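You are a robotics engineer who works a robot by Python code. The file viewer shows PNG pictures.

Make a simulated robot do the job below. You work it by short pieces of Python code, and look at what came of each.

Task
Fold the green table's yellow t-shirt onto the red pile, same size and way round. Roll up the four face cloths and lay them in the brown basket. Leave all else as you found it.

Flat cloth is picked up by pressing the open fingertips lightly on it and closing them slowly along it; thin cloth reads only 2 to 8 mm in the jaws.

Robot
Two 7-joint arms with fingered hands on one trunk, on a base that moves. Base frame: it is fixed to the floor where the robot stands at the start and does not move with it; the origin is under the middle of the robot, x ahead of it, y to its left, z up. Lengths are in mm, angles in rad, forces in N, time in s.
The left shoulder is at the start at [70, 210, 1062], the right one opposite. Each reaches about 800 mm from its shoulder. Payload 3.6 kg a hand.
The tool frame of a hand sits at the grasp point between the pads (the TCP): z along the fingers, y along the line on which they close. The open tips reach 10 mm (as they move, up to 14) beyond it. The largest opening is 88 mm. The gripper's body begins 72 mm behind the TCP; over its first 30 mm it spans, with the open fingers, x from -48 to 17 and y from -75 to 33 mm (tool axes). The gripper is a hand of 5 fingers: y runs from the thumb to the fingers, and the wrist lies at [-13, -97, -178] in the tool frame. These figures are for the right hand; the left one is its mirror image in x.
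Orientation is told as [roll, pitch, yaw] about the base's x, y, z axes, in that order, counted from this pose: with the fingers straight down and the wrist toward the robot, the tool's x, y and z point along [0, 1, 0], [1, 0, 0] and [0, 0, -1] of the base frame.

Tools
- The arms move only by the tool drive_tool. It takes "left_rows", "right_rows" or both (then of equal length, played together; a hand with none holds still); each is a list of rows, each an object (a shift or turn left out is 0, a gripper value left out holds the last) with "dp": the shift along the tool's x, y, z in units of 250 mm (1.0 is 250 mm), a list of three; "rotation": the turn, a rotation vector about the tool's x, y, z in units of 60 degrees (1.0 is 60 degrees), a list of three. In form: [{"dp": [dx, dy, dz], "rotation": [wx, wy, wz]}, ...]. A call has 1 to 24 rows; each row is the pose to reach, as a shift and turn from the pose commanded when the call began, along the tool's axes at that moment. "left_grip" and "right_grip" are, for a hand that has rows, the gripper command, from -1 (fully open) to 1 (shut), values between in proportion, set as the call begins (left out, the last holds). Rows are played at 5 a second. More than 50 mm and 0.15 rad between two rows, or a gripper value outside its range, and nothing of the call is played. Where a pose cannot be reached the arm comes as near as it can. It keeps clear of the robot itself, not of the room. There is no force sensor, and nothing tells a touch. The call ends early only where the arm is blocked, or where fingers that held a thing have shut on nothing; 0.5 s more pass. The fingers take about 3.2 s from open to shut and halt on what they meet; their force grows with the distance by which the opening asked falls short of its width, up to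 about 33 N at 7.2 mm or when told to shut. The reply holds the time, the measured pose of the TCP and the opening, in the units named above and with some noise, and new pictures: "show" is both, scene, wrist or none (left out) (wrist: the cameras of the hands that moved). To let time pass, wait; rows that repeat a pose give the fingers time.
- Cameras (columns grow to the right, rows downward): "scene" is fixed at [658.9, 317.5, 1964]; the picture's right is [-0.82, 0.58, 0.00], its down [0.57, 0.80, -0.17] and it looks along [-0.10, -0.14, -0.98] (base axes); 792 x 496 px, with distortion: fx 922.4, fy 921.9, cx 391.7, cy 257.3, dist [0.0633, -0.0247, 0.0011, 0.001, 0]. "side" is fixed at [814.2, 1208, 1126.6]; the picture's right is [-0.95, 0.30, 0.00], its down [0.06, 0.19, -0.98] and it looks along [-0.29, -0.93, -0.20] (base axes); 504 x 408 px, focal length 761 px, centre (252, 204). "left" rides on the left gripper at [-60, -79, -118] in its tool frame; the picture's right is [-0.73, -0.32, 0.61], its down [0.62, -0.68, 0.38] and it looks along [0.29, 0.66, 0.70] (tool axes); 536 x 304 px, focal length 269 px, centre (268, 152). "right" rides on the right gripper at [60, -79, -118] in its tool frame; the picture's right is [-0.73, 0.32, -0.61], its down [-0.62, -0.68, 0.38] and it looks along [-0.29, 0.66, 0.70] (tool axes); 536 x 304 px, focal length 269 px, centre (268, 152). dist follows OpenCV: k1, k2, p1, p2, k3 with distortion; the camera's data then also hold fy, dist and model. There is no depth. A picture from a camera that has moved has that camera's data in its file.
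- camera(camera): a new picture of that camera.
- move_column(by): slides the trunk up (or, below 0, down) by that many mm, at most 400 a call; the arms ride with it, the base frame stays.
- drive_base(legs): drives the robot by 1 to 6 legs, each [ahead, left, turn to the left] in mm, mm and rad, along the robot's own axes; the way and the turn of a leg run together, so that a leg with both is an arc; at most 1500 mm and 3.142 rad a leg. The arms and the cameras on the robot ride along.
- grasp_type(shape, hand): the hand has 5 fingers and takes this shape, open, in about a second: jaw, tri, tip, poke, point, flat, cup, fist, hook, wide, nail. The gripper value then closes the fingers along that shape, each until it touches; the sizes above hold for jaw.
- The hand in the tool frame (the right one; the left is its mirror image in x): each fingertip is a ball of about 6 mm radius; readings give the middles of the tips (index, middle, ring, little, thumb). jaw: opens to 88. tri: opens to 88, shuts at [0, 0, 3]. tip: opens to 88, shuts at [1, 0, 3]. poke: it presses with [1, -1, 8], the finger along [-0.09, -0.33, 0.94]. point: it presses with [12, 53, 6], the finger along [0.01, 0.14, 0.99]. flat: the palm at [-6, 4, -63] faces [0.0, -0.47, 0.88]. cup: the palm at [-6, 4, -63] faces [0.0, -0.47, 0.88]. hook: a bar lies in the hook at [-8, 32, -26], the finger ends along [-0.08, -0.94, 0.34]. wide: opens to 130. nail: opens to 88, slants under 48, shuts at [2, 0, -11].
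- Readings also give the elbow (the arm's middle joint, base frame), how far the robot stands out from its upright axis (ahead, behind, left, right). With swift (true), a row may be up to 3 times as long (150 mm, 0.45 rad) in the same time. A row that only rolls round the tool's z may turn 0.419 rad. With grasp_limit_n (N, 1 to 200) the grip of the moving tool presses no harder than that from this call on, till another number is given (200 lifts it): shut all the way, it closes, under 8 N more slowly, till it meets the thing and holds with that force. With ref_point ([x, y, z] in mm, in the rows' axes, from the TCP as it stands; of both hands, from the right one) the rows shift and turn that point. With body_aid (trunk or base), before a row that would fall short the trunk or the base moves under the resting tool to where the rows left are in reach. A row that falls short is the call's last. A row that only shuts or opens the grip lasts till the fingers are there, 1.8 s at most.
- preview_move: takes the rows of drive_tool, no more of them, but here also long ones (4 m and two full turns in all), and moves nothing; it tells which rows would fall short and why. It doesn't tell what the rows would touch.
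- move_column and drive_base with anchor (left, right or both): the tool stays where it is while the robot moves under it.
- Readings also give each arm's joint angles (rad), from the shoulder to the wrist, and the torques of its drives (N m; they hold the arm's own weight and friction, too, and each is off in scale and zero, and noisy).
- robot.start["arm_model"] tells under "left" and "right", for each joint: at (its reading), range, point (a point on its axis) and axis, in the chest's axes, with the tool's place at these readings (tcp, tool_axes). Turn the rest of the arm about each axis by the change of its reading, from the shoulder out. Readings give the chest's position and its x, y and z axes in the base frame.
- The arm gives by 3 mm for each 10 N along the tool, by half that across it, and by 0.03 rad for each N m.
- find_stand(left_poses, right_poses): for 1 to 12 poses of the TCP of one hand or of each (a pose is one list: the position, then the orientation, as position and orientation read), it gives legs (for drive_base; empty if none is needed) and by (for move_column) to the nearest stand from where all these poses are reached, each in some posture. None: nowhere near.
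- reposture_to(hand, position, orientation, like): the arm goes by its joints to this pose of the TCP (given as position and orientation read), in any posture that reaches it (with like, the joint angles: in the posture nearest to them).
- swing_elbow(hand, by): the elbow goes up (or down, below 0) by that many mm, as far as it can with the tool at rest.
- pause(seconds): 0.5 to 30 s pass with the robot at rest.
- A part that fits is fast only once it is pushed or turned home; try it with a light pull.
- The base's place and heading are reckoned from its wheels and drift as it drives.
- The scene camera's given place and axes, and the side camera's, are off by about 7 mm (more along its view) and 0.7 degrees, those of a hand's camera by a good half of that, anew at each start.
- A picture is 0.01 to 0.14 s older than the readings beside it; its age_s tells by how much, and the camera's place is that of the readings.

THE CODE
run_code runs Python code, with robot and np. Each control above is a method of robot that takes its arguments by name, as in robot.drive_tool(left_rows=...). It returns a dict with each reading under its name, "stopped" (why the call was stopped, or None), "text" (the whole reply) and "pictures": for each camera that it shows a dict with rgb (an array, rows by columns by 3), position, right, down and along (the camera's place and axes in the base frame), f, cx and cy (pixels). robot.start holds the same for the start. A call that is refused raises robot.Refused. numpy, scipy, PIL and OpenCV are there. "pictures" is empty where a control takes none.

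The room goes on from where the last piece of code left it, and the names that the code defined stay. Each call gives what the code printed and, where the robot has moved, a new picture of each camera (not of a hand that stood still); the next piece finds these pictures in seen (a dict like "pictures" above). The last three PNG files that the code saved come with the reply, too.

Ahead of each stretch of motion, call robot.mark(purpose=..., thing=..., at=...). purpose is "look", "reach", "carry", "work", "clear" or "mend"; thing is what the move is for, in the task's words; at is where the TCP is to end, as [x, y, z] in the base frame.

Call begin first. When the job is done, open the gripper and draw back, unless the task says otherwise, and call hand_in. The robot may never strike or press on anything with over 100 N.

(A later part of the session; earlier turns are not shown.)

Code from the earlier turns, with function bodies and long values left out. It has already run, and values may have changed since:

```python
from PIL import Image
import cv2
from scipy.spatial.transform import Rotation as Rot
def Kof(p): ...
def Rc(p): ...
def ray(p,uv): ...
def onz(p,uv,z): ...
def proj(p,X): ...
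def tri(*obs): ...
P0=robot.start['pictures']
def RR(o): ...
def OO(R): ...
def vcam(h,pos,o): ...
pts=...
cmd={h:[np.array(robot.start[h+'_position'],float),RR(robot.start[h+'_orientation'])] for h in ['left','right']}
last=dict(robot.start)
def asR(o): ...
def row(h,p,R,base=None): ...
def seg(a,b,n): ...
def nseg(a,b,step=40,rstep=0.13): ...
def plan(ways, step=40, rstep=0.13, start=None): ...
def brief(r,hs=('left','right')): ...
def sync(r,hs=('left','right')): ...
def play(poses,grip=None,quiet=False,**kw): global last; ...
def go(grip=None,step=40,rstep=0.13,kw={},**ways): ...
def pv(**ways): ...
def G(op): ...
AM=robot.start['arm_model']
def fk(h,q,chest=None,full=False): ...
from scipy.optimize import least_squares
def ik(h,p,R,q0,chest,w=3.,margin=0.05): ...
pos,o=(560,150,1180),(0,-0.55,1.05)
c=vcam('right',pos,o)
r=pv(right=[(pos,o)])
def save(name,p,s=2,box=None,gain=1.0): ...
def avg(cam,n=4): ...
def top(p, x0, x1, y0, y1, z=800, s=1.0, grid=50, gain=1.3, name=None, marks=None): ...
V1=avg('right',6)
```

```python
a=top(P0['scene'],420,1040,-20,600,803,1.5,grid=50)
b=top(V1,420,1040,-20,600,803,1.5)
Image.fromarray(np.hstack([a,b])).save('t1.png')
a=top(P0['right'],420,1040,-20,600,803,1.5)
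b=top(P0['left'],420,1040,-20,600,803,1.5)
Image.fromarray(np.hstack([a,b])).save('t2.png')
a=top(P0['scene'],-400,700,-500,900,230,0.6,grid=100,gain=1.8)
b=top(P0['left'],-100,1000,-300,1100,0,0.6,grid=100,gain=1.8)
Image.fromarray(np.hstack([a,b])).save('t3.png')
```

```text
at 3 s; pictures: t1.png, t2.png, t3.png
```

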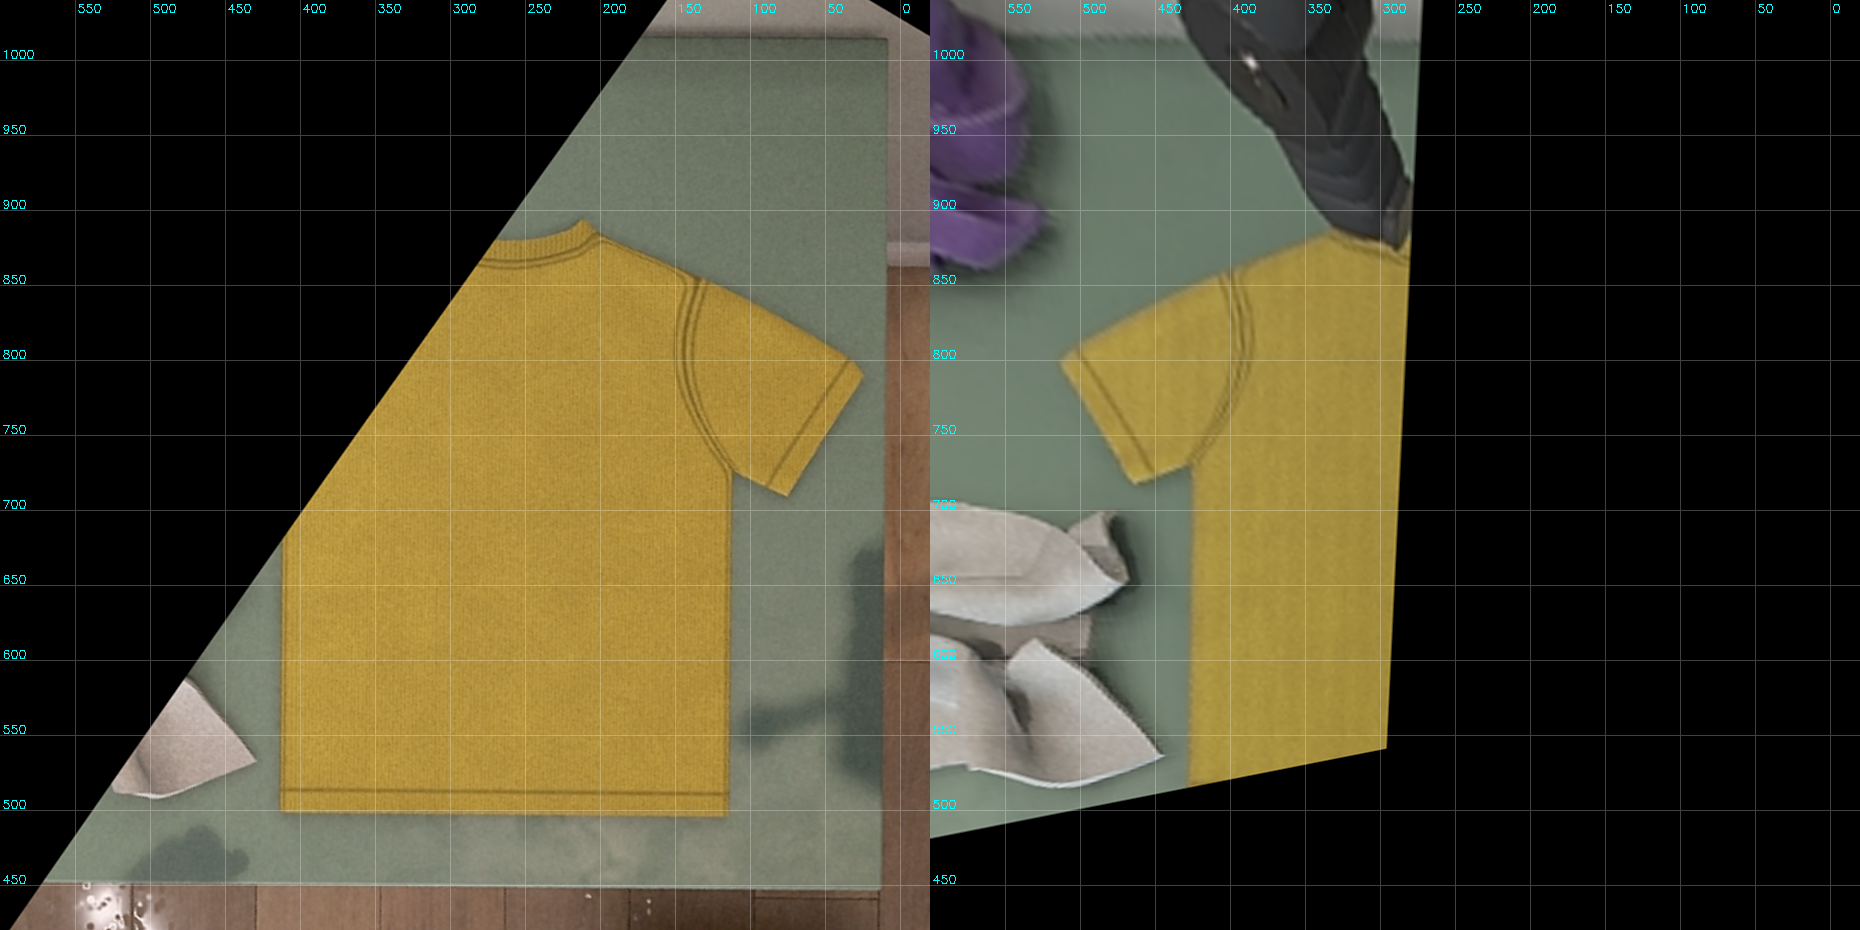

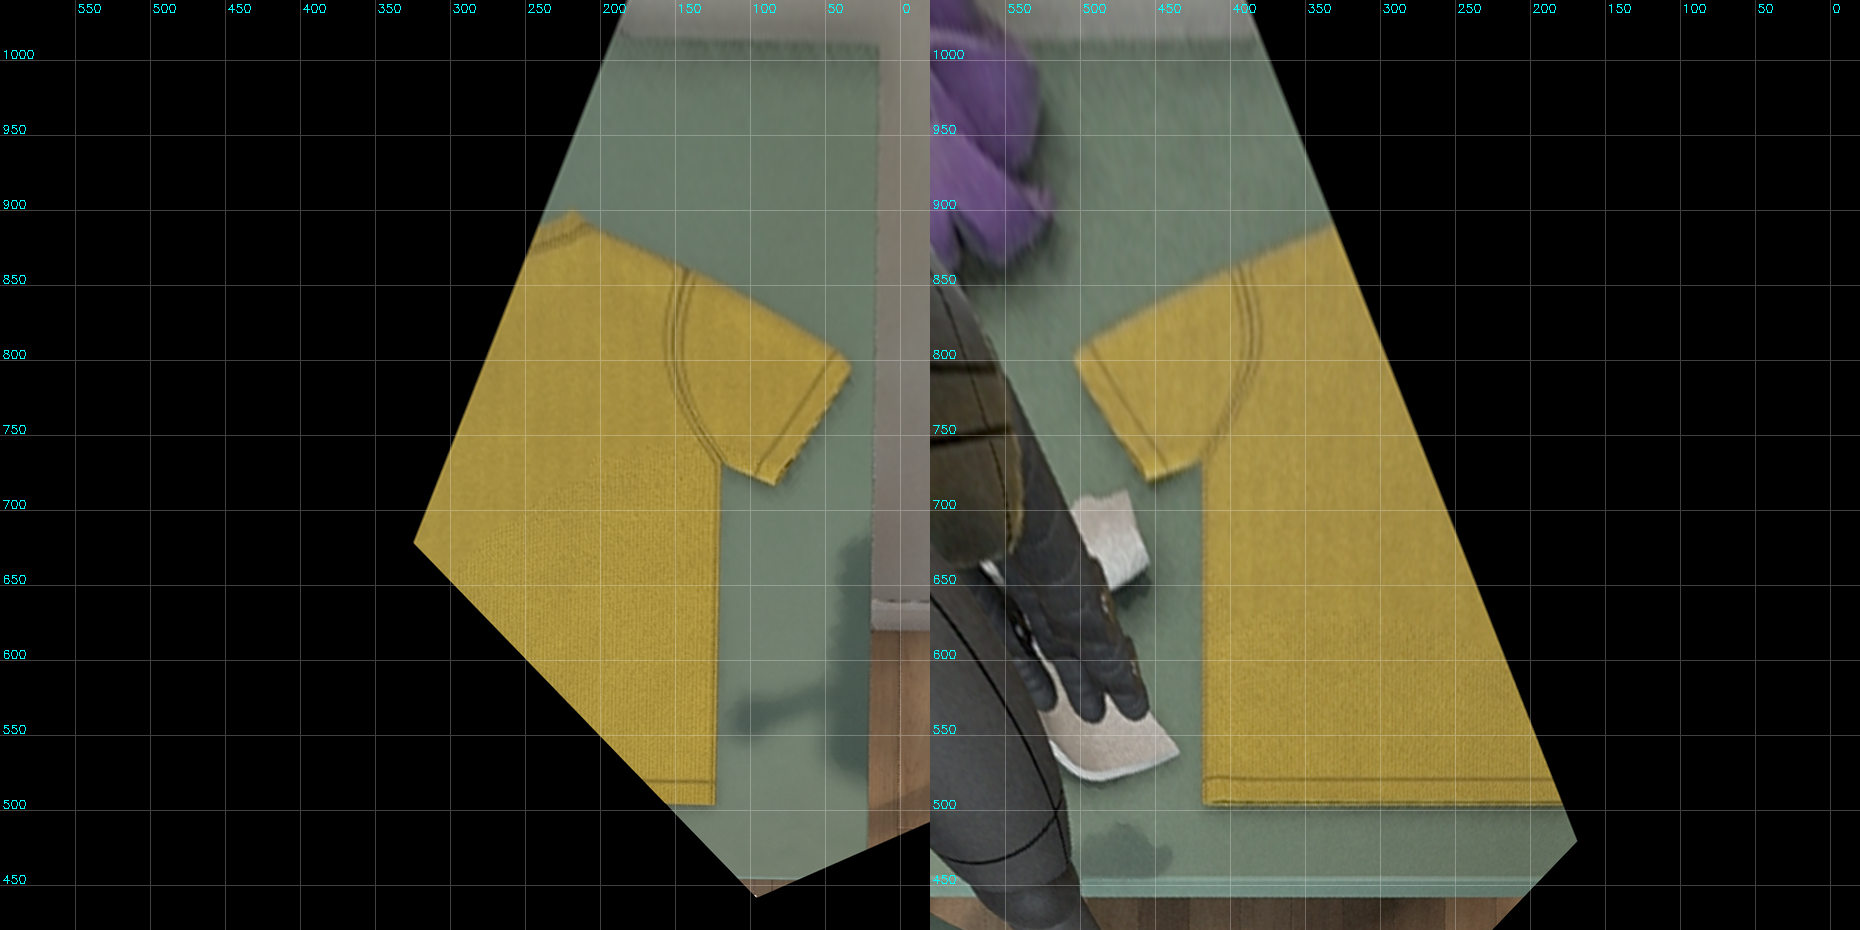

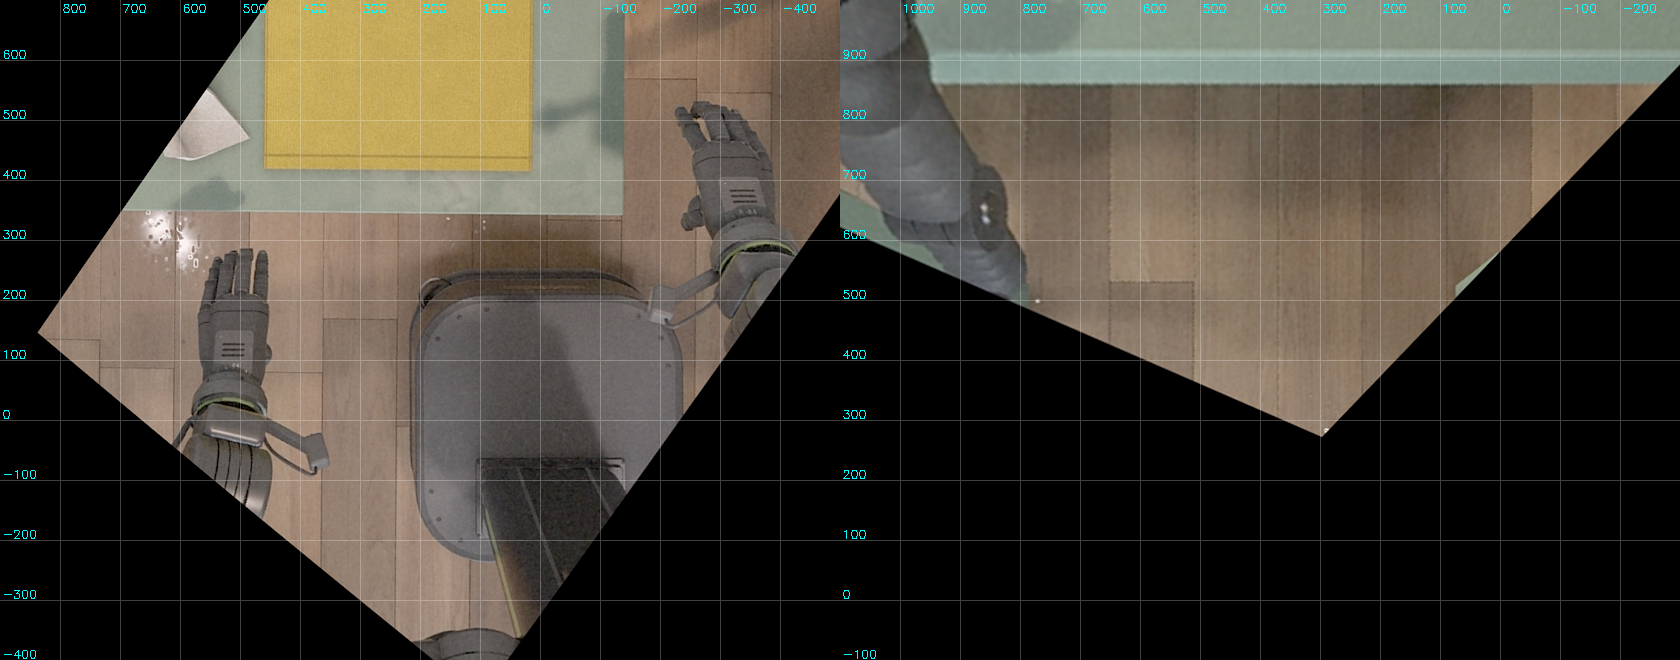

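```python
qn={'right':np.array([1.3,0.6,-1.2,1.3,-1.2,0.5,-1.7]),'left':np.array([1.3,0.6,1.2,1.3,1.2,-0.5,1.7])}
print(fk('right',last['right_joint angles'],last['chest position'])[0],last['right_position'])
def margin(h,q):
    lo,hi=np.array(AM[h]['range']).T; return np.minimum(q-lo,hi-q)
def bestik(h,p,o,chest,n=6,seed=0):
    rng=np.random.default_rng(seed);lo,hi=np.array(AM[h]['range']).T;res=[]
    for i in range(n):
        q0=rng.uniform(lo,hi)
        q,e=ik(h,np.array(p,float),asR(o),q0,chest,w=0.5,margin=0.08)
        res.append((round(e,1),np.round(q,2).tolist(),fk(h,q,chest,True)[2][3].round().tolist()))
    return sorted(res)
for h,p,o in [('left',(790,485,812),(0,0,-1.3)),('right',(515,400,812),(0,0,1.5)),('right',(820,345,812),(0,0,1.3)),('left',(530,30,812),(0,0,-1.5))]:
    print(h,p,o)
    for x in bestik(h,p,o,(230,250,1162),8)[:6]: print('   ',x)
```

```text
[ 556.5  146.5 1183. ] [558.9, 148.6, 1180.4]
left (790, 485, 812) (0, 0, -1.3)
    (np.float64(0.0), [0.73, 0.64, -0.62, 1.22, -1.72, 1.33, 2.03], [487.0, 628.0, 989.0])
    (np.float64(0.0), [1.68, -0.14, 2.45, 1.22, -1.51, -1.27, -2.42], [605.0, 433.0, 1174.0])
    (np.float64(0.0), [1.7, -0.13, 2.49, 1.22, -1.55, -1.24, -2.42], [605.0, 438.0, 1178.0])
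    (np.float64(0.0), [1.7, 0.66, -2.49, 1.22, -0.16, 0.67, 1.48], [553.0, 631.0, 1172.0])
    (np.float64(66.2), [-1.07, 2.49, 0.27, 1.64, 0.29, 0.38, 1.12], [529.0, 639.0, 1257.0])
    (np.float64(77.0), [1.73, 0.8, -2.49, 1.67, -2.14, 0.03, -2.92], [525.0, 666.0, 1177.0])
right (515, 400, 812) (0, 0, 1.5)
    (np.float64(0.0), [1.04, 0.18, -1.69, 1.94, -2.34, 0.96, -2.78], [562.0, 13.0, 1005.0])
    (np.float64(0.0), [1.44, 0.06, -2.04, 1.94, -2.36, 0.65, -2.36], [601.0, 47.0, 1108.0])
    (np.float64(0.0), [1.54, -0.01, -2.14, 1.94, 0.72, -0.56, 0.95], [604.0, 65.0, 1139.0])
    (np.float64(170.8), [2.89, 2.49, 2.26, 2.4, 0.44, -0.66, -0.47], [252.0, -131.0, 908.0])
    (np.float64(170.8), [2.89, 2.49, 2.26, 2.4, 0.44, -0.66, -0.47], [252.0, -131.0, 908.0])
    (np.float64(209.7), [2.89, 2.49, 2.27, 2.43, -2.78, 0.71, -2.92], [252.0, -131.0, 909.0])
right (820, 345, 812) (0, 0, 1.3)
    (np.float64(0.0), [0.88, -0.24, -0.41, 0.77, -2.48, 1.23, 2.24], [542.0, 123.0, 994.0])
    (np.float64(0.0), [1.56, -0.16, -2.49, 0.77, -0.11, 0.55, 1.99], [598.0, 103.0, 1135.0])
    (np.float64(39.5), [1.28, -0.32, 2.49, 0.11, -1.76, -1.05, -1.41], [576.0, 118.0, 1055.0])
    (np.float64(49.8), [1.63, -0.01, -2.36, 1.22, -1.57, 0.15, -2.92], [605.0, 62.0, 1161.0])
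    (np.float64(49.8), [1.63, -0.01, -2.36, 1.22, -1.57, 0.15, -2.92], [605.0, 62.0, 1161.0])
    (np.float64(235.3), [-1.07, 2.49, 0.7, 2.0, -1.84, 0.05, -2.85], [532.0, -134.0, 1265.0])
left (530, 30, 812) (0, 0, -1.5)
    (np.float64(0.0), [1.1, -0.04, -1.71, 1.68, -2.26, 0.89, -2.79], [568.0, 417.0, 1021.0])
    (np.float64(0.0), [1.38, -0.12, -1.97, 1.68, -2.19, 0.65, -2.52], [592.0, 394.0, 1096.0])
    (np.float64(0.0), [1.62, -0.25, -2.18, 1.68, 0.91, -0.42, 0.94], [589.0, 359.0, 1160.0])
    (np.float64(227.1), [2.89, 2.49, 2.2, 2.38, 0.38, -0.53, -0.43], [250.0, 627.0, 909.0])
    (np.float64(227.1), [2.89, 2.49, 2.2, 2.38, 0.38, -0.53, -0.43], [250.0, 627.0, 909.0])
    (np.float64(235.8), [0.89, -0.32, 2.49, 0.11, -1.35, -1.33, -1.9], [514.0, 379.0, 958.0])
at 3 s; pictures: none, as the robot has not moved
```

```python
def ikbest(h,p,o,chest,q0,wl=6.):
    # IK that uses the spare freedom to keep off the joint ends
    lo,hi=np.array(AM[h]['range']).T;mid=(lo+hi)/2;half=(hi-lo)/2;R=asR(o);p=np.array(p,float)
    def f(q):
        P,Rt=fk(h,q,chest)
        return np.r_[P-p,200*Rot.from_matrix(Rt@R.T).as_rotvec(),wl*((q-mid)/half)**4,0.3*(q-q0)]
    s=least_squares(f,np.clip(q0,lo+.02,hi-.02),bounds=(lo,hi),max_nfev=80)
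    return s.x,np.linalg.norm(s.fun[:6])
qA=np.array([1.4,0.4,-1.6,1.4,-1.6,0.7,-2.0]);qB=np.array([1.4,0.4,-1.6,1.4,1.5,-0.7,1.0])
tests=[('left',(790,485,812),(0,0,-1.1),qB),('left',(790,215,820),(0,0,-1.4),qB),('left',(800,345,812),(0,0,-1.45),qB),('left',(800,186,980),(0,0,-1.45),qB),('left',(800,30,815),(0,0,-1.45),qB),
('right',(520,400,812),(0,0,1.5),qA),('right',(560,186,980),(0,0,1.5),qA),('right',(560,30,812),(0,0,1.5),qA),('left',(700,170,812),(0,0,-0.35),qB),('right',(700,37,812),(0,0,0.35),qA)]
for ch in [(232,150,1062),(232,150,1160)]:
    print(ch)
    for h,p,o,q0 in tests:
        q,e=ikbest(h,p,o,ch,q0);print('  ',h,p,o[2],round(e,1),np.round(q,2).tolist(),'m',round(margin(h,q).min(),2),fk(h,q,ch,True)[2][3].round())
```

```text
(232, 150, 1062)
   left (790, 485, 812) -1.1 0.1 [1.36, 1.07, -1.5, 1.3, 2.06, -1.06, -1.06] m 0.35 [ 470.  614. 1030.]
   left (790, 215, 820) -1.4 0.1 [1.43, 0.59, -1.56, 1.41, 1.88, -0.96, -0.72] m 0.45 [ 568.  506. 1025.]
   left (800, 345, 812) -1.45 0.1 [1.45, 0.79, -1.61, 1.29, 2.11, -1.09, -1.13] m 0.32 [ 534.  556. 1033.]
   left (800, 186, 980) -1.45 0.2 [1.82, 0.47, -1.68, 1.27, 2.19, -1.14, -0.73] m 0.28 [ 578.  472. 1131.]
   left (800, 30, 815) -1.45 0.1 [1.41, 0.04, -1.53, 0.97, 1.8, -0.96, -0.65] m 0.45 [ 604.  343. 1016.]
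   right (520, 400, 812) 1.5 0.2 [1.58, -0.2, -1.8, 1.72, -1.96, 0.77, -2.53] m 0.2 [ 595.   26. 1057.]
   right (560, 186, 980) 1.5 0.3 [1.79, 0.57, -1.45, 2.21, -1.39, 1.01, -2.94] m 0.06 [ 566. -202. 1126.]
   right (560, 30, 812) 1.5 20.5 [2.16, 0.85, -2.57, 2.45, -1.9, 0.34, -3.0] m 0.0 [ 491. -283. 1161.]
   left (700, 170, 812) -0.35 0.1 [1.71, 0.52, -1.98, 2.08, 0.82, -1.07, 1.5] m 0.35 [ 578.  487. 1092.]
   right (700, 37, 812) 0.35 0.2 [1.62, 0.86, -1.88, 2.19, -2.33, 1.03, -1.9] m 0.33 [ 521. -276. 1064.]
(232, 150, 1160)
   left (790, 485, 812) -1.1 0.1 [1.04, 0.96, -1.28, 1.14, 1.98, -0.99, -1.2] m 0.42 [ 476.  594. 1069.]
   left (790, 215, 820) -1.4 0.0 [1.18, 0.53, -1.46, 1.28, 1.75, -0.9, -0.85] m 0.51 [ 560.  488. 1058.]
   left (800, 345, 812) -1.45 0.1 [1.19, 0.71, -1.47, 1.13, 2.01, -1.03, -1.27] m 0.38 [ 535.  536. 1070.]
   left (800, 186, 980) -1.45 0.1 [1.59, 0.5, -1.61, 1.33, 2.01, -1.03, -0.74] m 0.38 [ 583.  479. 1165.]
   left (800, 30, 815) -1.45 0.1 [1.2, -0.04, -1.46, 0.76, 1.7, -0.9, -0.83] m 0.36 [ 586.  317. 1054.]
   right (520, 400, 812) 1.5 0.2 [1.31, -0.21, -1.91, 1.59, -2.18, 0.72, -2.58] m 0.19 [ 582.   28. 1075.]
   right (560, 186, 980) 1.5 0.4 [1.82, 0.55, -1.82, 2.27, -1.66, 0.72, -2.86] m 0.14 [ 570. -197. 1221.]
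   right (560, 30, 812) 1.5 4.5 [1.82, 0.81, -2.57, 2.25, -2.13, 0.21, -3.0] m 0.0 [ 523. -272. 1192.]
   left (700, 170, 812) -0.35 0.1 [1.34, 0.52, -1.88, 1.95, 0.54, -1.08, 1.43] m 0.33 [ 570.  488. 1088.]
   right (700, 37, 812) 0.35 0.3 [1.22, 0.83, -1.75, 2.05, -2.61, 0.99, -1.93] m 0.25 [ 513. -269. 1077.]
at 3 s; pictures: none, as the robot has not moved
```

```python
def tips(r,h): return np.array(r[h+'_position'])+np.array(r[h+'_fingertips'])@RR(r[h+'_orientation']).T
def crop_marks(p,X,s=8,pad=25,gain=1.8):
    uv=proj(p,X);x0,y0=np.floor(uv.min(0)-pad).astype(int);x1,y1=np.ceil(uv.max(0)+pad).astype(int)
    a=(255*(p['rgb']/255.)**(1/gain)).astype(np.uint8)
    im=np.array(Image.fromarray(a).crop((x0,y0,x1,y1)).resize(((x1-x0)*s,(y1-y0)*s),Image.BICUBIC))
    for (u,v),x in zip(uv,X):
        d=(np.array(x)-p['position'])@p['along']
        cv2.circle(im,(int((u-x0+.5)*s),int((v-y0+.5)*s)),int(6*p['f']/d*s),(255,0,0),1)
    return im
def mosaic(ims,name,W=1900):
    rows=[];cur=[];w=0
    for im in ims:
        if w+im.shape[1]>W and cur: rows.append(cur);cur=[];w=0
        cur.append(im);w+=im.shape[1]+4
    rows.append(cur)
    H=sum(max(i.shape[0] for i in r)+4 for r in rows);Wd=max(sum(i.shape[1]+4 for i in r) for r in rows)
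    out=np.zeros((H,Wd,3),np.uint8);y=0
    for r in rows:
        x=0
        for i in r: out[y:y+i.shape[0],x:x+i.shape[1]]=i;x+=i.shape[1]+4
        y+=max(i.shape[0] for i in r)+4
    Image.fromarray(out).save(name+'.png')
S1=avg('scene',4);D1=avg('side',4);st=robot.start;last1=dict(last)
mosaic([crop_marks(P0['scene'],tips(st,'right'),5),crop_marks(S1,tips(last,'right'),5),crop_marks(S1,tips(st,'left'),5),crop_marks(P0['side'],tips(st,'right'),5),crop_marks(D1,tips(st,'left'),5),crop_marks(P0['right'],tips(st,'right'),2),crop_marks(P0['left'],tips(st,'left'),2)],'m')
```

```text
at 3 s; pictures: m.png
```

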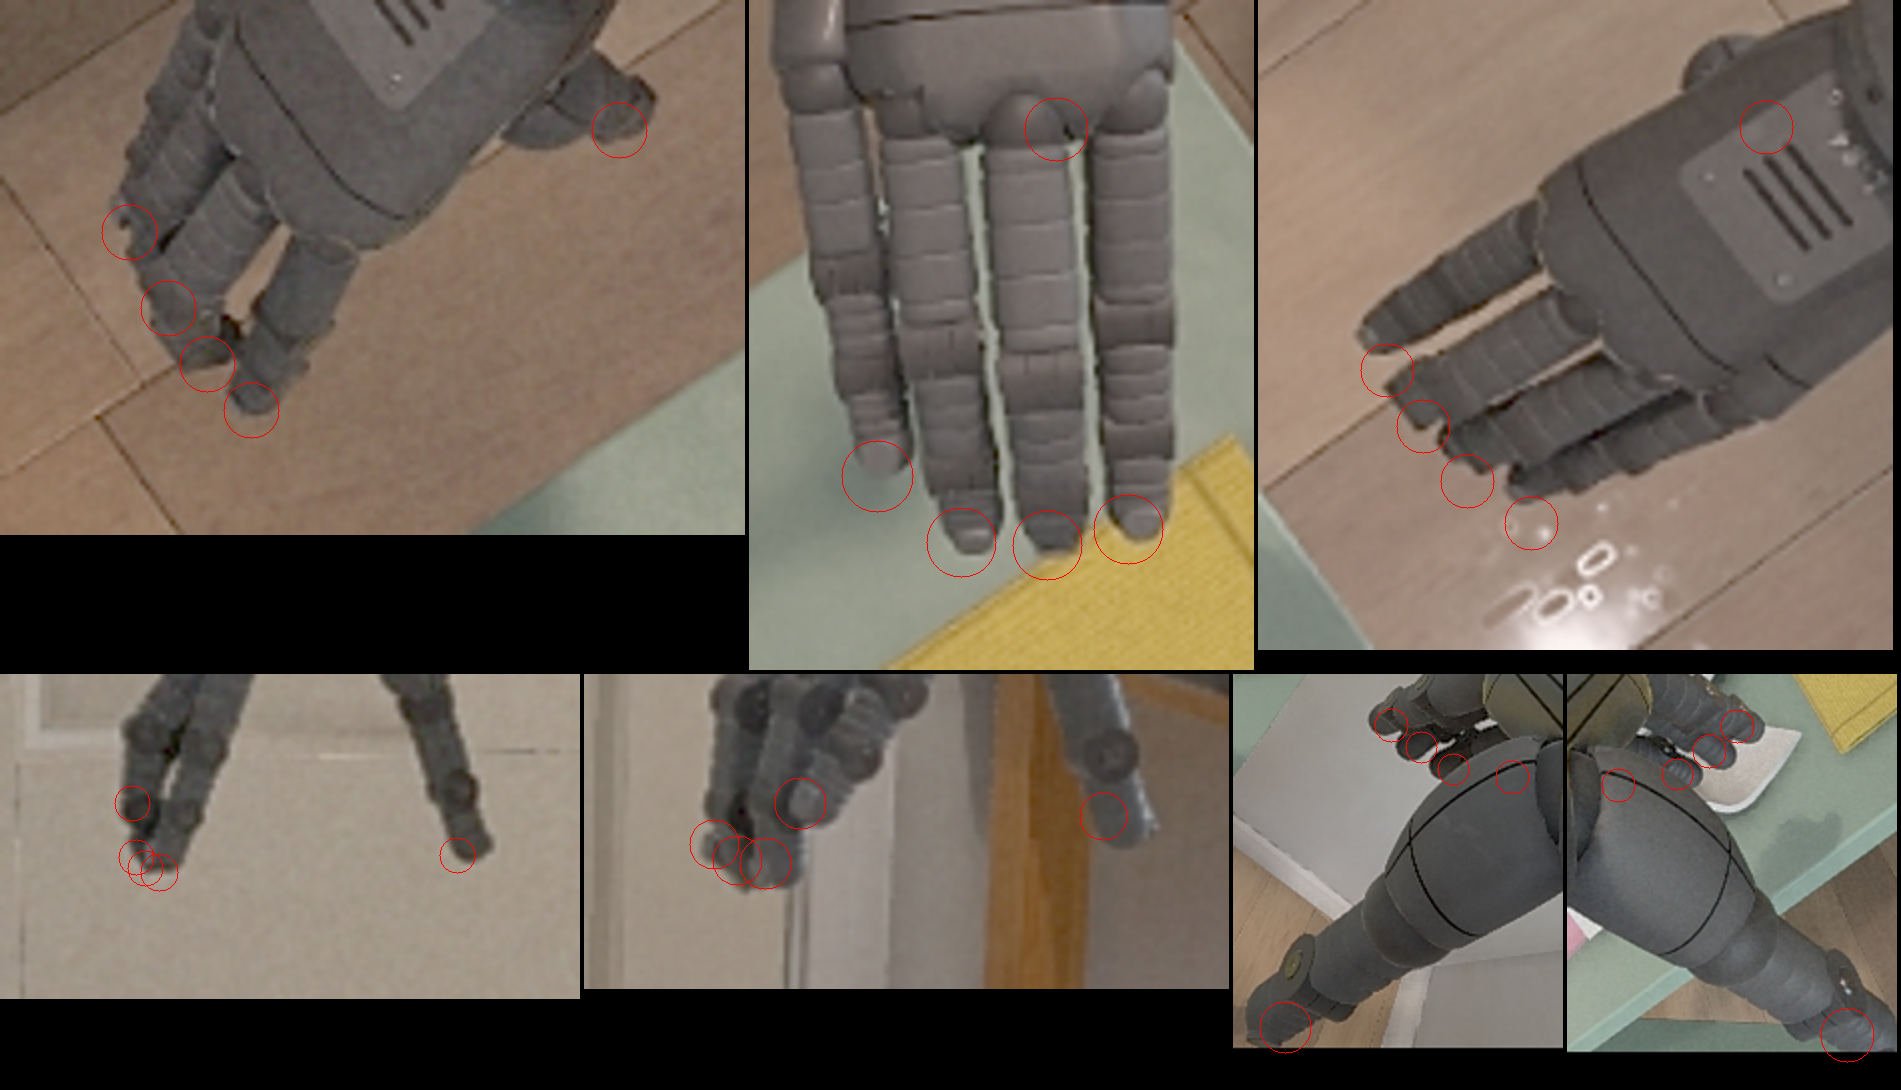

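```python
robot.mark(purpose='reach',thing='yellow t-shirt',at=[790,480,870])
r=robot.move_column(by=80);last.update(r)
r=robot.drive_base(legs=[[228,150,0]]);last.update(r);print(r['text']);sync(r)
```

```text
t: 11.6
left_position: [597.4, 551.7, 1022.3]
left_orientation: [-0.003, 0.0, -0.003]
left_opening: 87.8
left_shape: jaw
left_fingertips: [[-5.4, 49.3, 1.9], [8.7, 50.0, 2.7], [23.3, 50.1, 0.4], [36.1, 48.1, -15.9], [-0.2, -50.8, 0.0]]
left_joint angles: [-1.0, 1.29, 1.325, 2.239, 1.386, -1.306, 0.41]
left_joint torques: [3.37, 6.19, 4.84, -0.43, -0.2, 0.45, -0.02]
left_elbow: [235.0, 649.0, 1104.0]
right_position: [768.1, 283.6, 1260.5]
right_orientation: [-0.005, -0.55, 1.049]
right_opening: 87.8
right_shape: jaw
right_fingertips: [[4.7, 48.4, 2.9], [-9.1, 50.3, 2.9], [-23.3, 50.3, 0.3], [-35.9, 48.9, -16.1], [-0.6, -50.3, 0.6]]
right_joint angles: [2.025, 0.243, -1.506, 1.335, -1.347, 0.642, -2.965]
right_joint torques: [12.84, 1.1, 5.55, -1.72, -0.03, -0.74, 0.01]
right_elbow: [551.0, -121.0, 1277.0]
trunk travel left (down, up): [-677.0, 263.0]
robot x, y, heading: [206.3, 137.4, -0.008]
stands out: [620.0, 270.0, 580.0, 320.0]
chest position: [211.3, 138.1, 1141.4]
chest axes: [[1.0, -0.0031, -0.0022], [0.003, 1.0, -0.0016], [0.0022, 0.0016, 1.0]]
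stopped in leg 1: the robot was blocked (the scanner: something stands in the base's way); the commanded pose is now the measured one
at 12 s; pictures: scene, right, left, side
```

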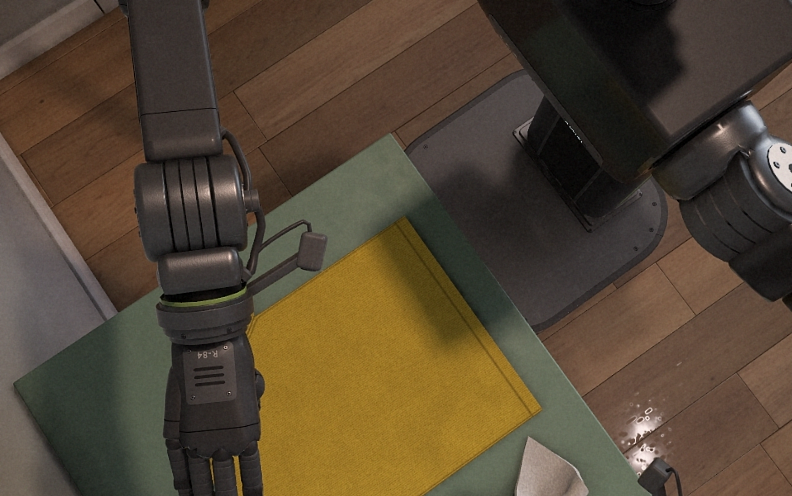

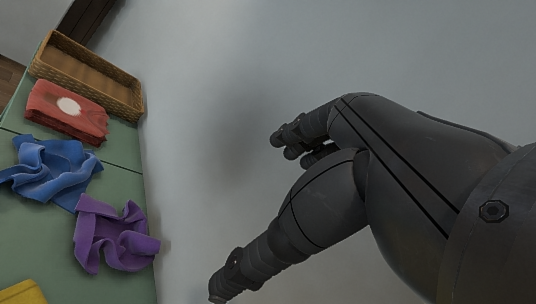

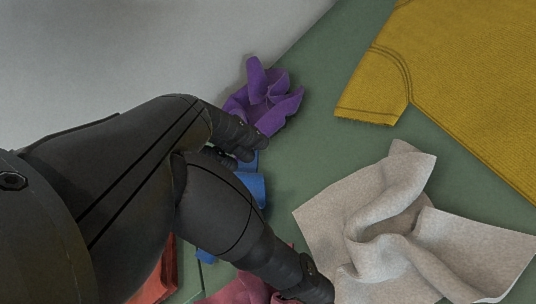

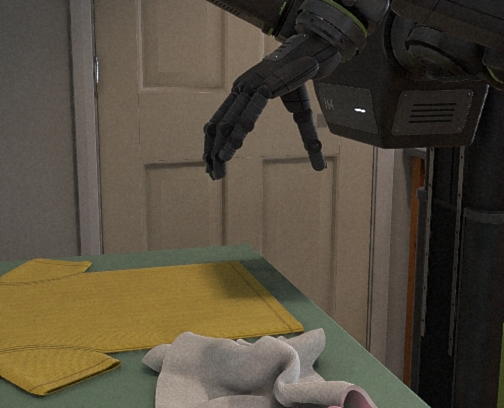

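```python
V2=avg('right',6);L2=avg('left',4);S2=avg('scene',3)
def zoom(p,box,s,gain=1.4,step=10):
    a=(255*(p['rgb']/255.)**(1/gain)).astype(np.uint8);x0,y0,x1,y1=box
    im=np.array(Image.fromarray(a).crop(box).resize(((x1-x0)*s,(y1-y0)*s),Image.BICUBIC))
    for x in range((x0//step+1)*step,x1,step):
        c=int((x-x0+.5)*s);cv2.line(im,(c,0),(c,6),(0,255,255),1);cv2.putText(im,str(x),(c-10,18),0,0.38,(0,255,255),1)
        for y in range((y0//step+1)*step,y1,step): cv2.circle(im,(c,int((y-y0+.5)*s)),1,(0,255,255),-1)
    for y in range((y0//step+1)*step,y1,step): cv2.putText(im,str(y),(0,int((y-y0+.5)*s)+4),0,0.38,(0,255,255),1)
    return im
mosaic([zoom(V1,(105,30,205,145),8),zoom(V2,(15,22,155,155),7)],'m')
mosaic([top(V2,660,1040,860,1400,832,1.7),top(V1,660,1040,860,1400,832,1.7)],'t1')
```

```text
at 12 s; pictures: m.png, t1.png
```

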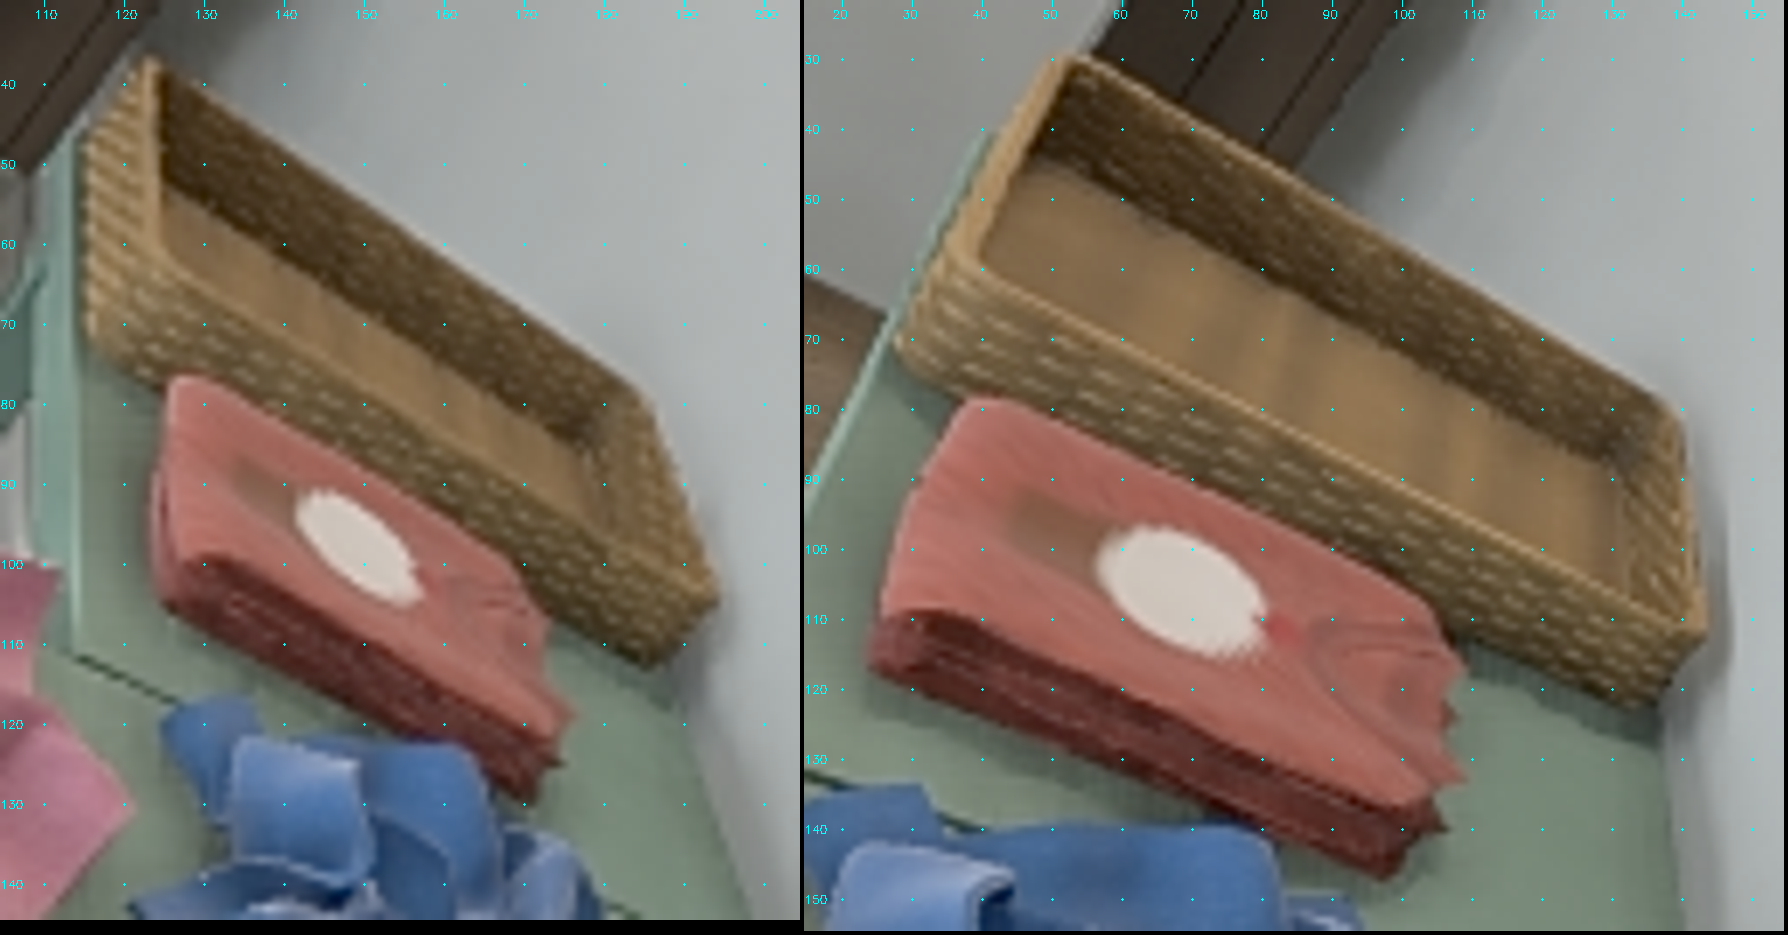

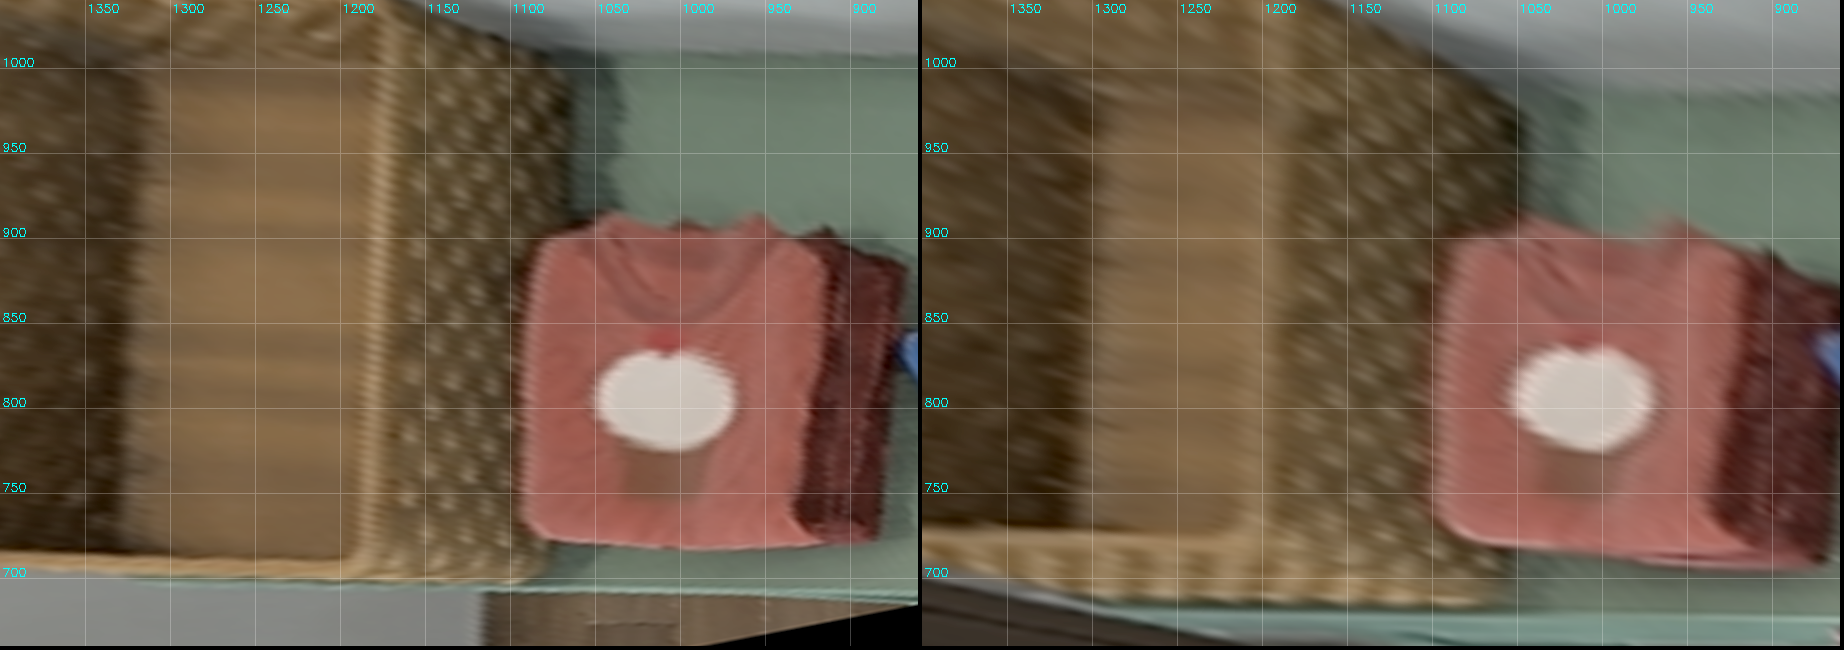

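```python
pv(left=[((785,480,900),(0,0,-1.1)),((785,480,812),(0,0,-1.1)),((785,350,950),(0,0,-1.3)),((785,215,820),(0,0,-1.4))])
pv(right=[((525,400,900),(0,0,1.5)),((525,400,812),(0,0,1.5))])
ch=last['chest position']
for h,p,o,q0 in [('left',(785,480,950),(0,0,-1.1),qB),('left',(785,480,812),(0,0,-1.1),qB),('left',(790,30,815),(0,0,-1.4),qB),('right',(525,400,930),(0,0,1.5),qB),('right',(525,400,812),(0,0,1.5),qB),('right',(560,186,980),(0,0,1.5),qB),('right',(560,30,812),(0,0,1.5),qB)]:
    q,e=ikbest(h,p,o,ch,q0);print('  ',h,p,o[2],round(e,1),np.round(q,2).tolist(),'m',round(margin(h,q).min(),2),fk(h,q,ch,True)[2][3].round())
a=top(L2,480,1040,280,900,803,1.5);b=top(S2,480,1040,0,620,803,1.5)
mosaic([a,b],'t1')
```

```text
left hand would fall short: row 2, 3, 4 (row 2: joint 1, 5 at its end (1 is at the shoulder); short by 89.0 mm and 0.0 rad; another posture of the arm reaches the last pose; with body_aid the robot looks for a place from which the rows are in reach)
left fingertips at the last pose, as now bent (base frame): [[788.0, 165.0, 819.0], [801.0, 166.0, 818.0], [815.0, 169.0, 821.0], [828.0, 173.0, 837.0], [776.0, 263.0, 820.0]]
every row is in reach
right fingertips at the last pose, as now bent (base frame): [[524.0, 450.0, 811.0], [538.0, 450.0, 810.0], [552.0, 449.0, 813.0], [564.0, 446.0, 829.0], [522.0, 351.0, 811.0]]
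   left (785, 480, 950) -1.1 0.2 [1.59, 1.03, -1.66, 1.22, 2.16, -1.15, -1.06] m 0.27 [ 461.  596. 1144.]
   left (785, 480, 812) -1.1 0.1 [1.13, 0.93, -1.34, 1.06, 2.03, -1.04, -1.23] m 0.38 [ 468.  576. 1061.]
   left (790, 30, 815) -1.4 0.1 [1.24, 0.0, -1.47, 0.82, 1.69, -0.9, -0.76] m 0.4 [ 570.  319. 1045.]
   right (525, 400, 930) 1.5 0.2 [1.52, -0.19, -1.64, 1.62, 1.28, -0.9, 0.41] m 0.21 [ 574.   13. 1126.]
   right (525, 400, 812) 1.5 0.2 [1.1, -0.18, -1.64, 1.5, 0.96, -0.93, 0.25] m 0.22 [ 543.   10. 1007.]
   right (560, 186, 980) 1.5 0.1 [1.7, 0.53, -1.65, 2.17, 1.55, -0.86, 0.18] m 0.34 [ 557. -203. 1175.]
   right (560, 30, 812) 1.5 0.1 [0.99, 1.03, -1.46, 2.2, 1.36, -0.83, -0.44] m 0.32 [ 433. -323. 1044.]
at 12 s; pictures: scene, side, t1.png
```

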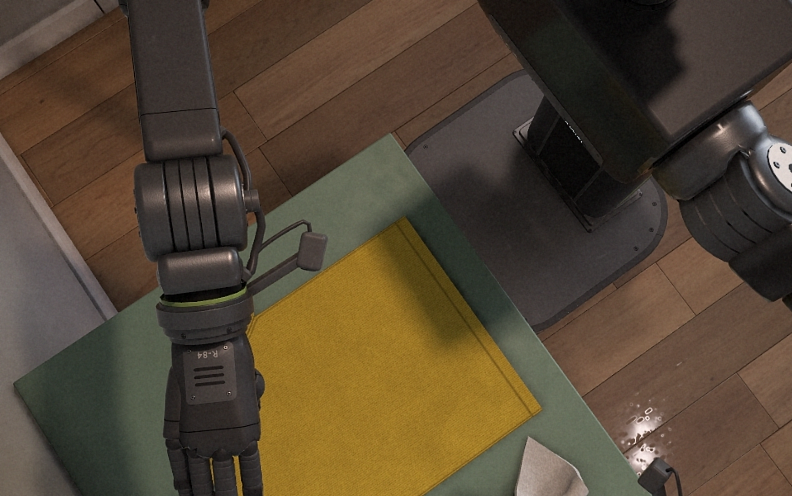

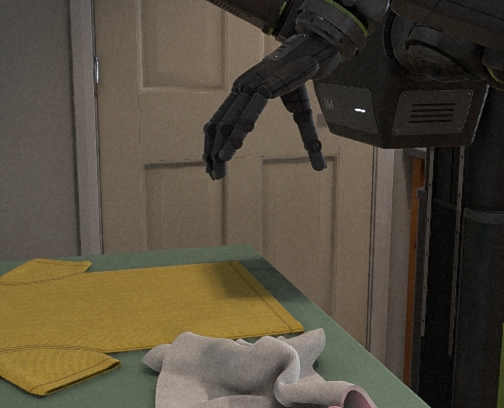

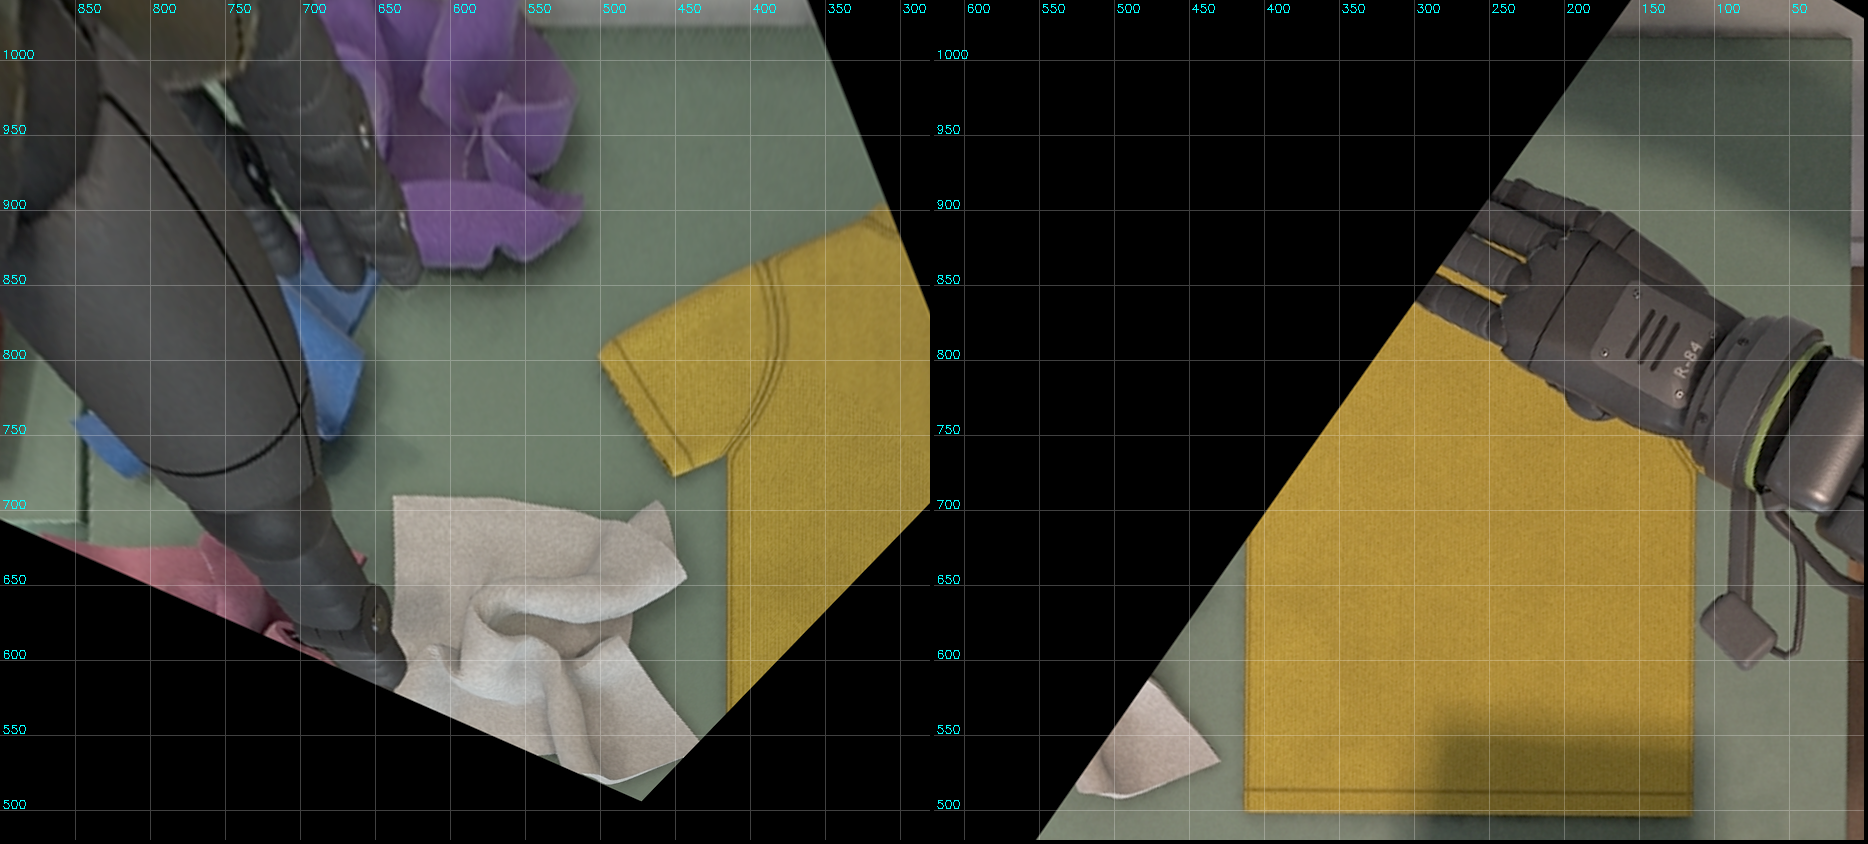

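```python
def repo(h,p,o,like):
    r=robot.reposture_to(hand=h,position=list(map(float,p)),orientation=list(map(float,o)),like=list(map(float,like)));last.update(r)
    if r['stopped']: sync(r,[h])
    else: cmd[h]=[np.array(p,float),RR(o)]
    brief(r,[h]);return r
robot.mark(purpose='reach',thing='yellow t-shirt, left hem corner',at=[530,392,930])
repo('right',(530,392,930),(0,0,1.5),[1.52,-0.1,-1.64,1.62,1.28,-0.9,0.41])
robot.mark(purpose='reach',thing='yellow t-shirt, left sleeve',at=[790,470,950])
repo('left',(790,470,950),(0,0,-1.1),[1.59,0.95,-1.66,1.22,2.1,-1.1,-1.0])
```

```text
right [529.7, 392.0, 929.6] [0.0, 0.002, 1.501] open 87.8 elbow [575.0, 2.0, 1105.0] q [1.452, -0.159, -1.574, 1.655, 1.232, -0.983, 0.374]
  t 15.0 stopped None chest [211.0, 138.9, 1140.1]
  left [791.1, 470.9, 948.8] [-0.003, -0.003, -1.101] open 87.8 elbow [464.0, 593.0, 1135.0] q [1.538, 1.025, -1.559, 1.227, 2.098, -1.166, -1.014]
  t 19.1 stopped None chest [212.1, 138.6, 1140.7]
at 19 s; pictures: scene, right, left, side
```

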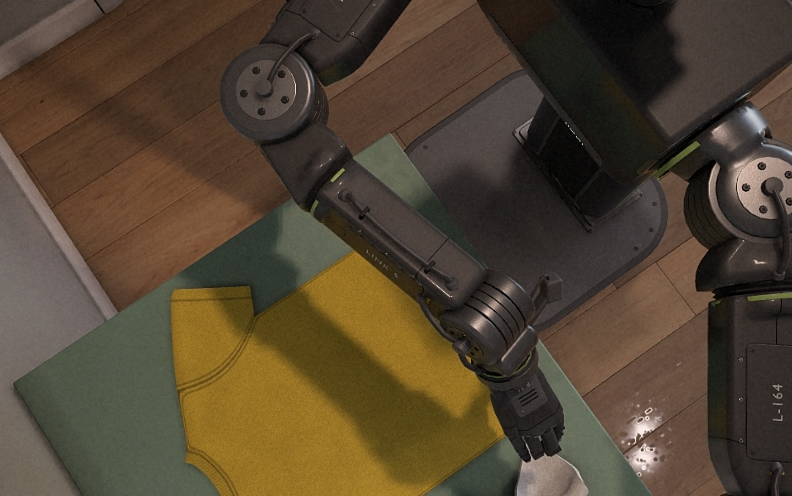

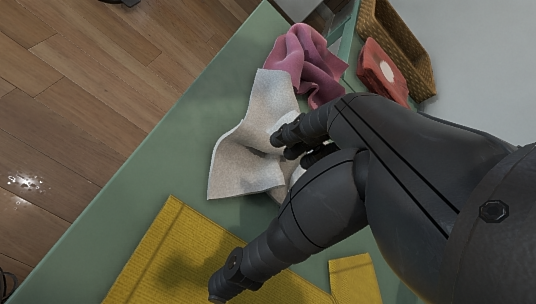

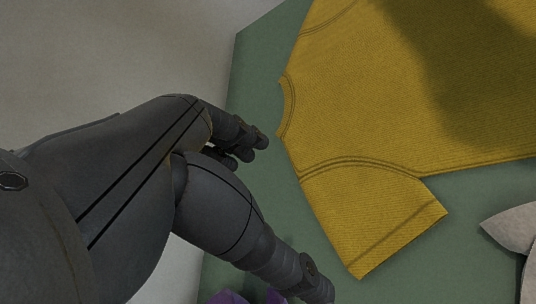

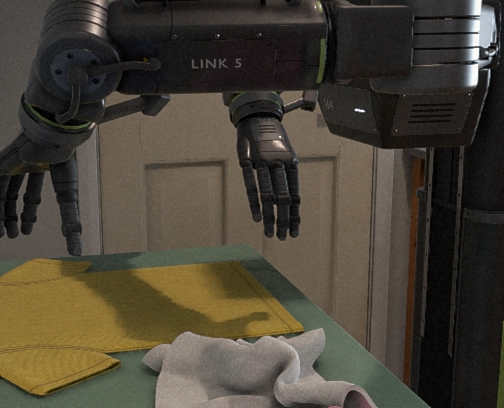

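```python
L3=avg('left',4);R3=avg('right',4);S3=avg('scene',3);D3=avg('side',3);last3=dict(last)
FP={'A':(503,122,803),'B':(503,418,803),'C':(716,83,803),'D':(795,32,803),'E':(720,455,803),'F':(803,505,803),'G':(731,120,803),'H':(731,418,803),'I':(898,218,803),'J':(900,318,803),'K':(452,19,800),'M':(1018,15,800),'N':(537,435,805),'O':(452,850,800)}
views={'S':P0['scene'],'D':P0['side'],'L0':P0['left'],'R0':P0['right'],'V1':V1,'L2':L2,'V2':V2,'L3':L3,'R3':R3}
ims=[];cen={}
for vn,p in views.items():
    H_,W_=p['rgb'].shape[:2]
    for k,X in FP.items():
        if (np.array(X)-p['position'])@p['along']<50: continue
        u,v=np.round(proj(p,X)[0]).astype(int)
        if 3<u<W_-3 and 3<v<H_-3:
            a=(255*(p['rgb']/255.)**(1/1.4)).astype(np.uint8)
            im=np.array(Image.fromarray(a).crop((u-12,v-12,u+13,v+13)).resize((175,175),Image.BICUBIC))
            for i in range(-10,11,5):
                for j in range(-10,11,5): cv2.circle(im,(87+i*7,87+j*7),2 if i==j==0 else 1,(255,0,0) if i==j==0 else (0,255,255),-1)
            cv2.putText(im,f'{vn} {k}',(2,12),0,0.45,(255,255,255),1);ims.append(im);cen[vn,k]=(u,v)
mosaic(ims,'m',1800);print(len(ims))
```

```text
52
at 19 s; pictures: m.png
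```

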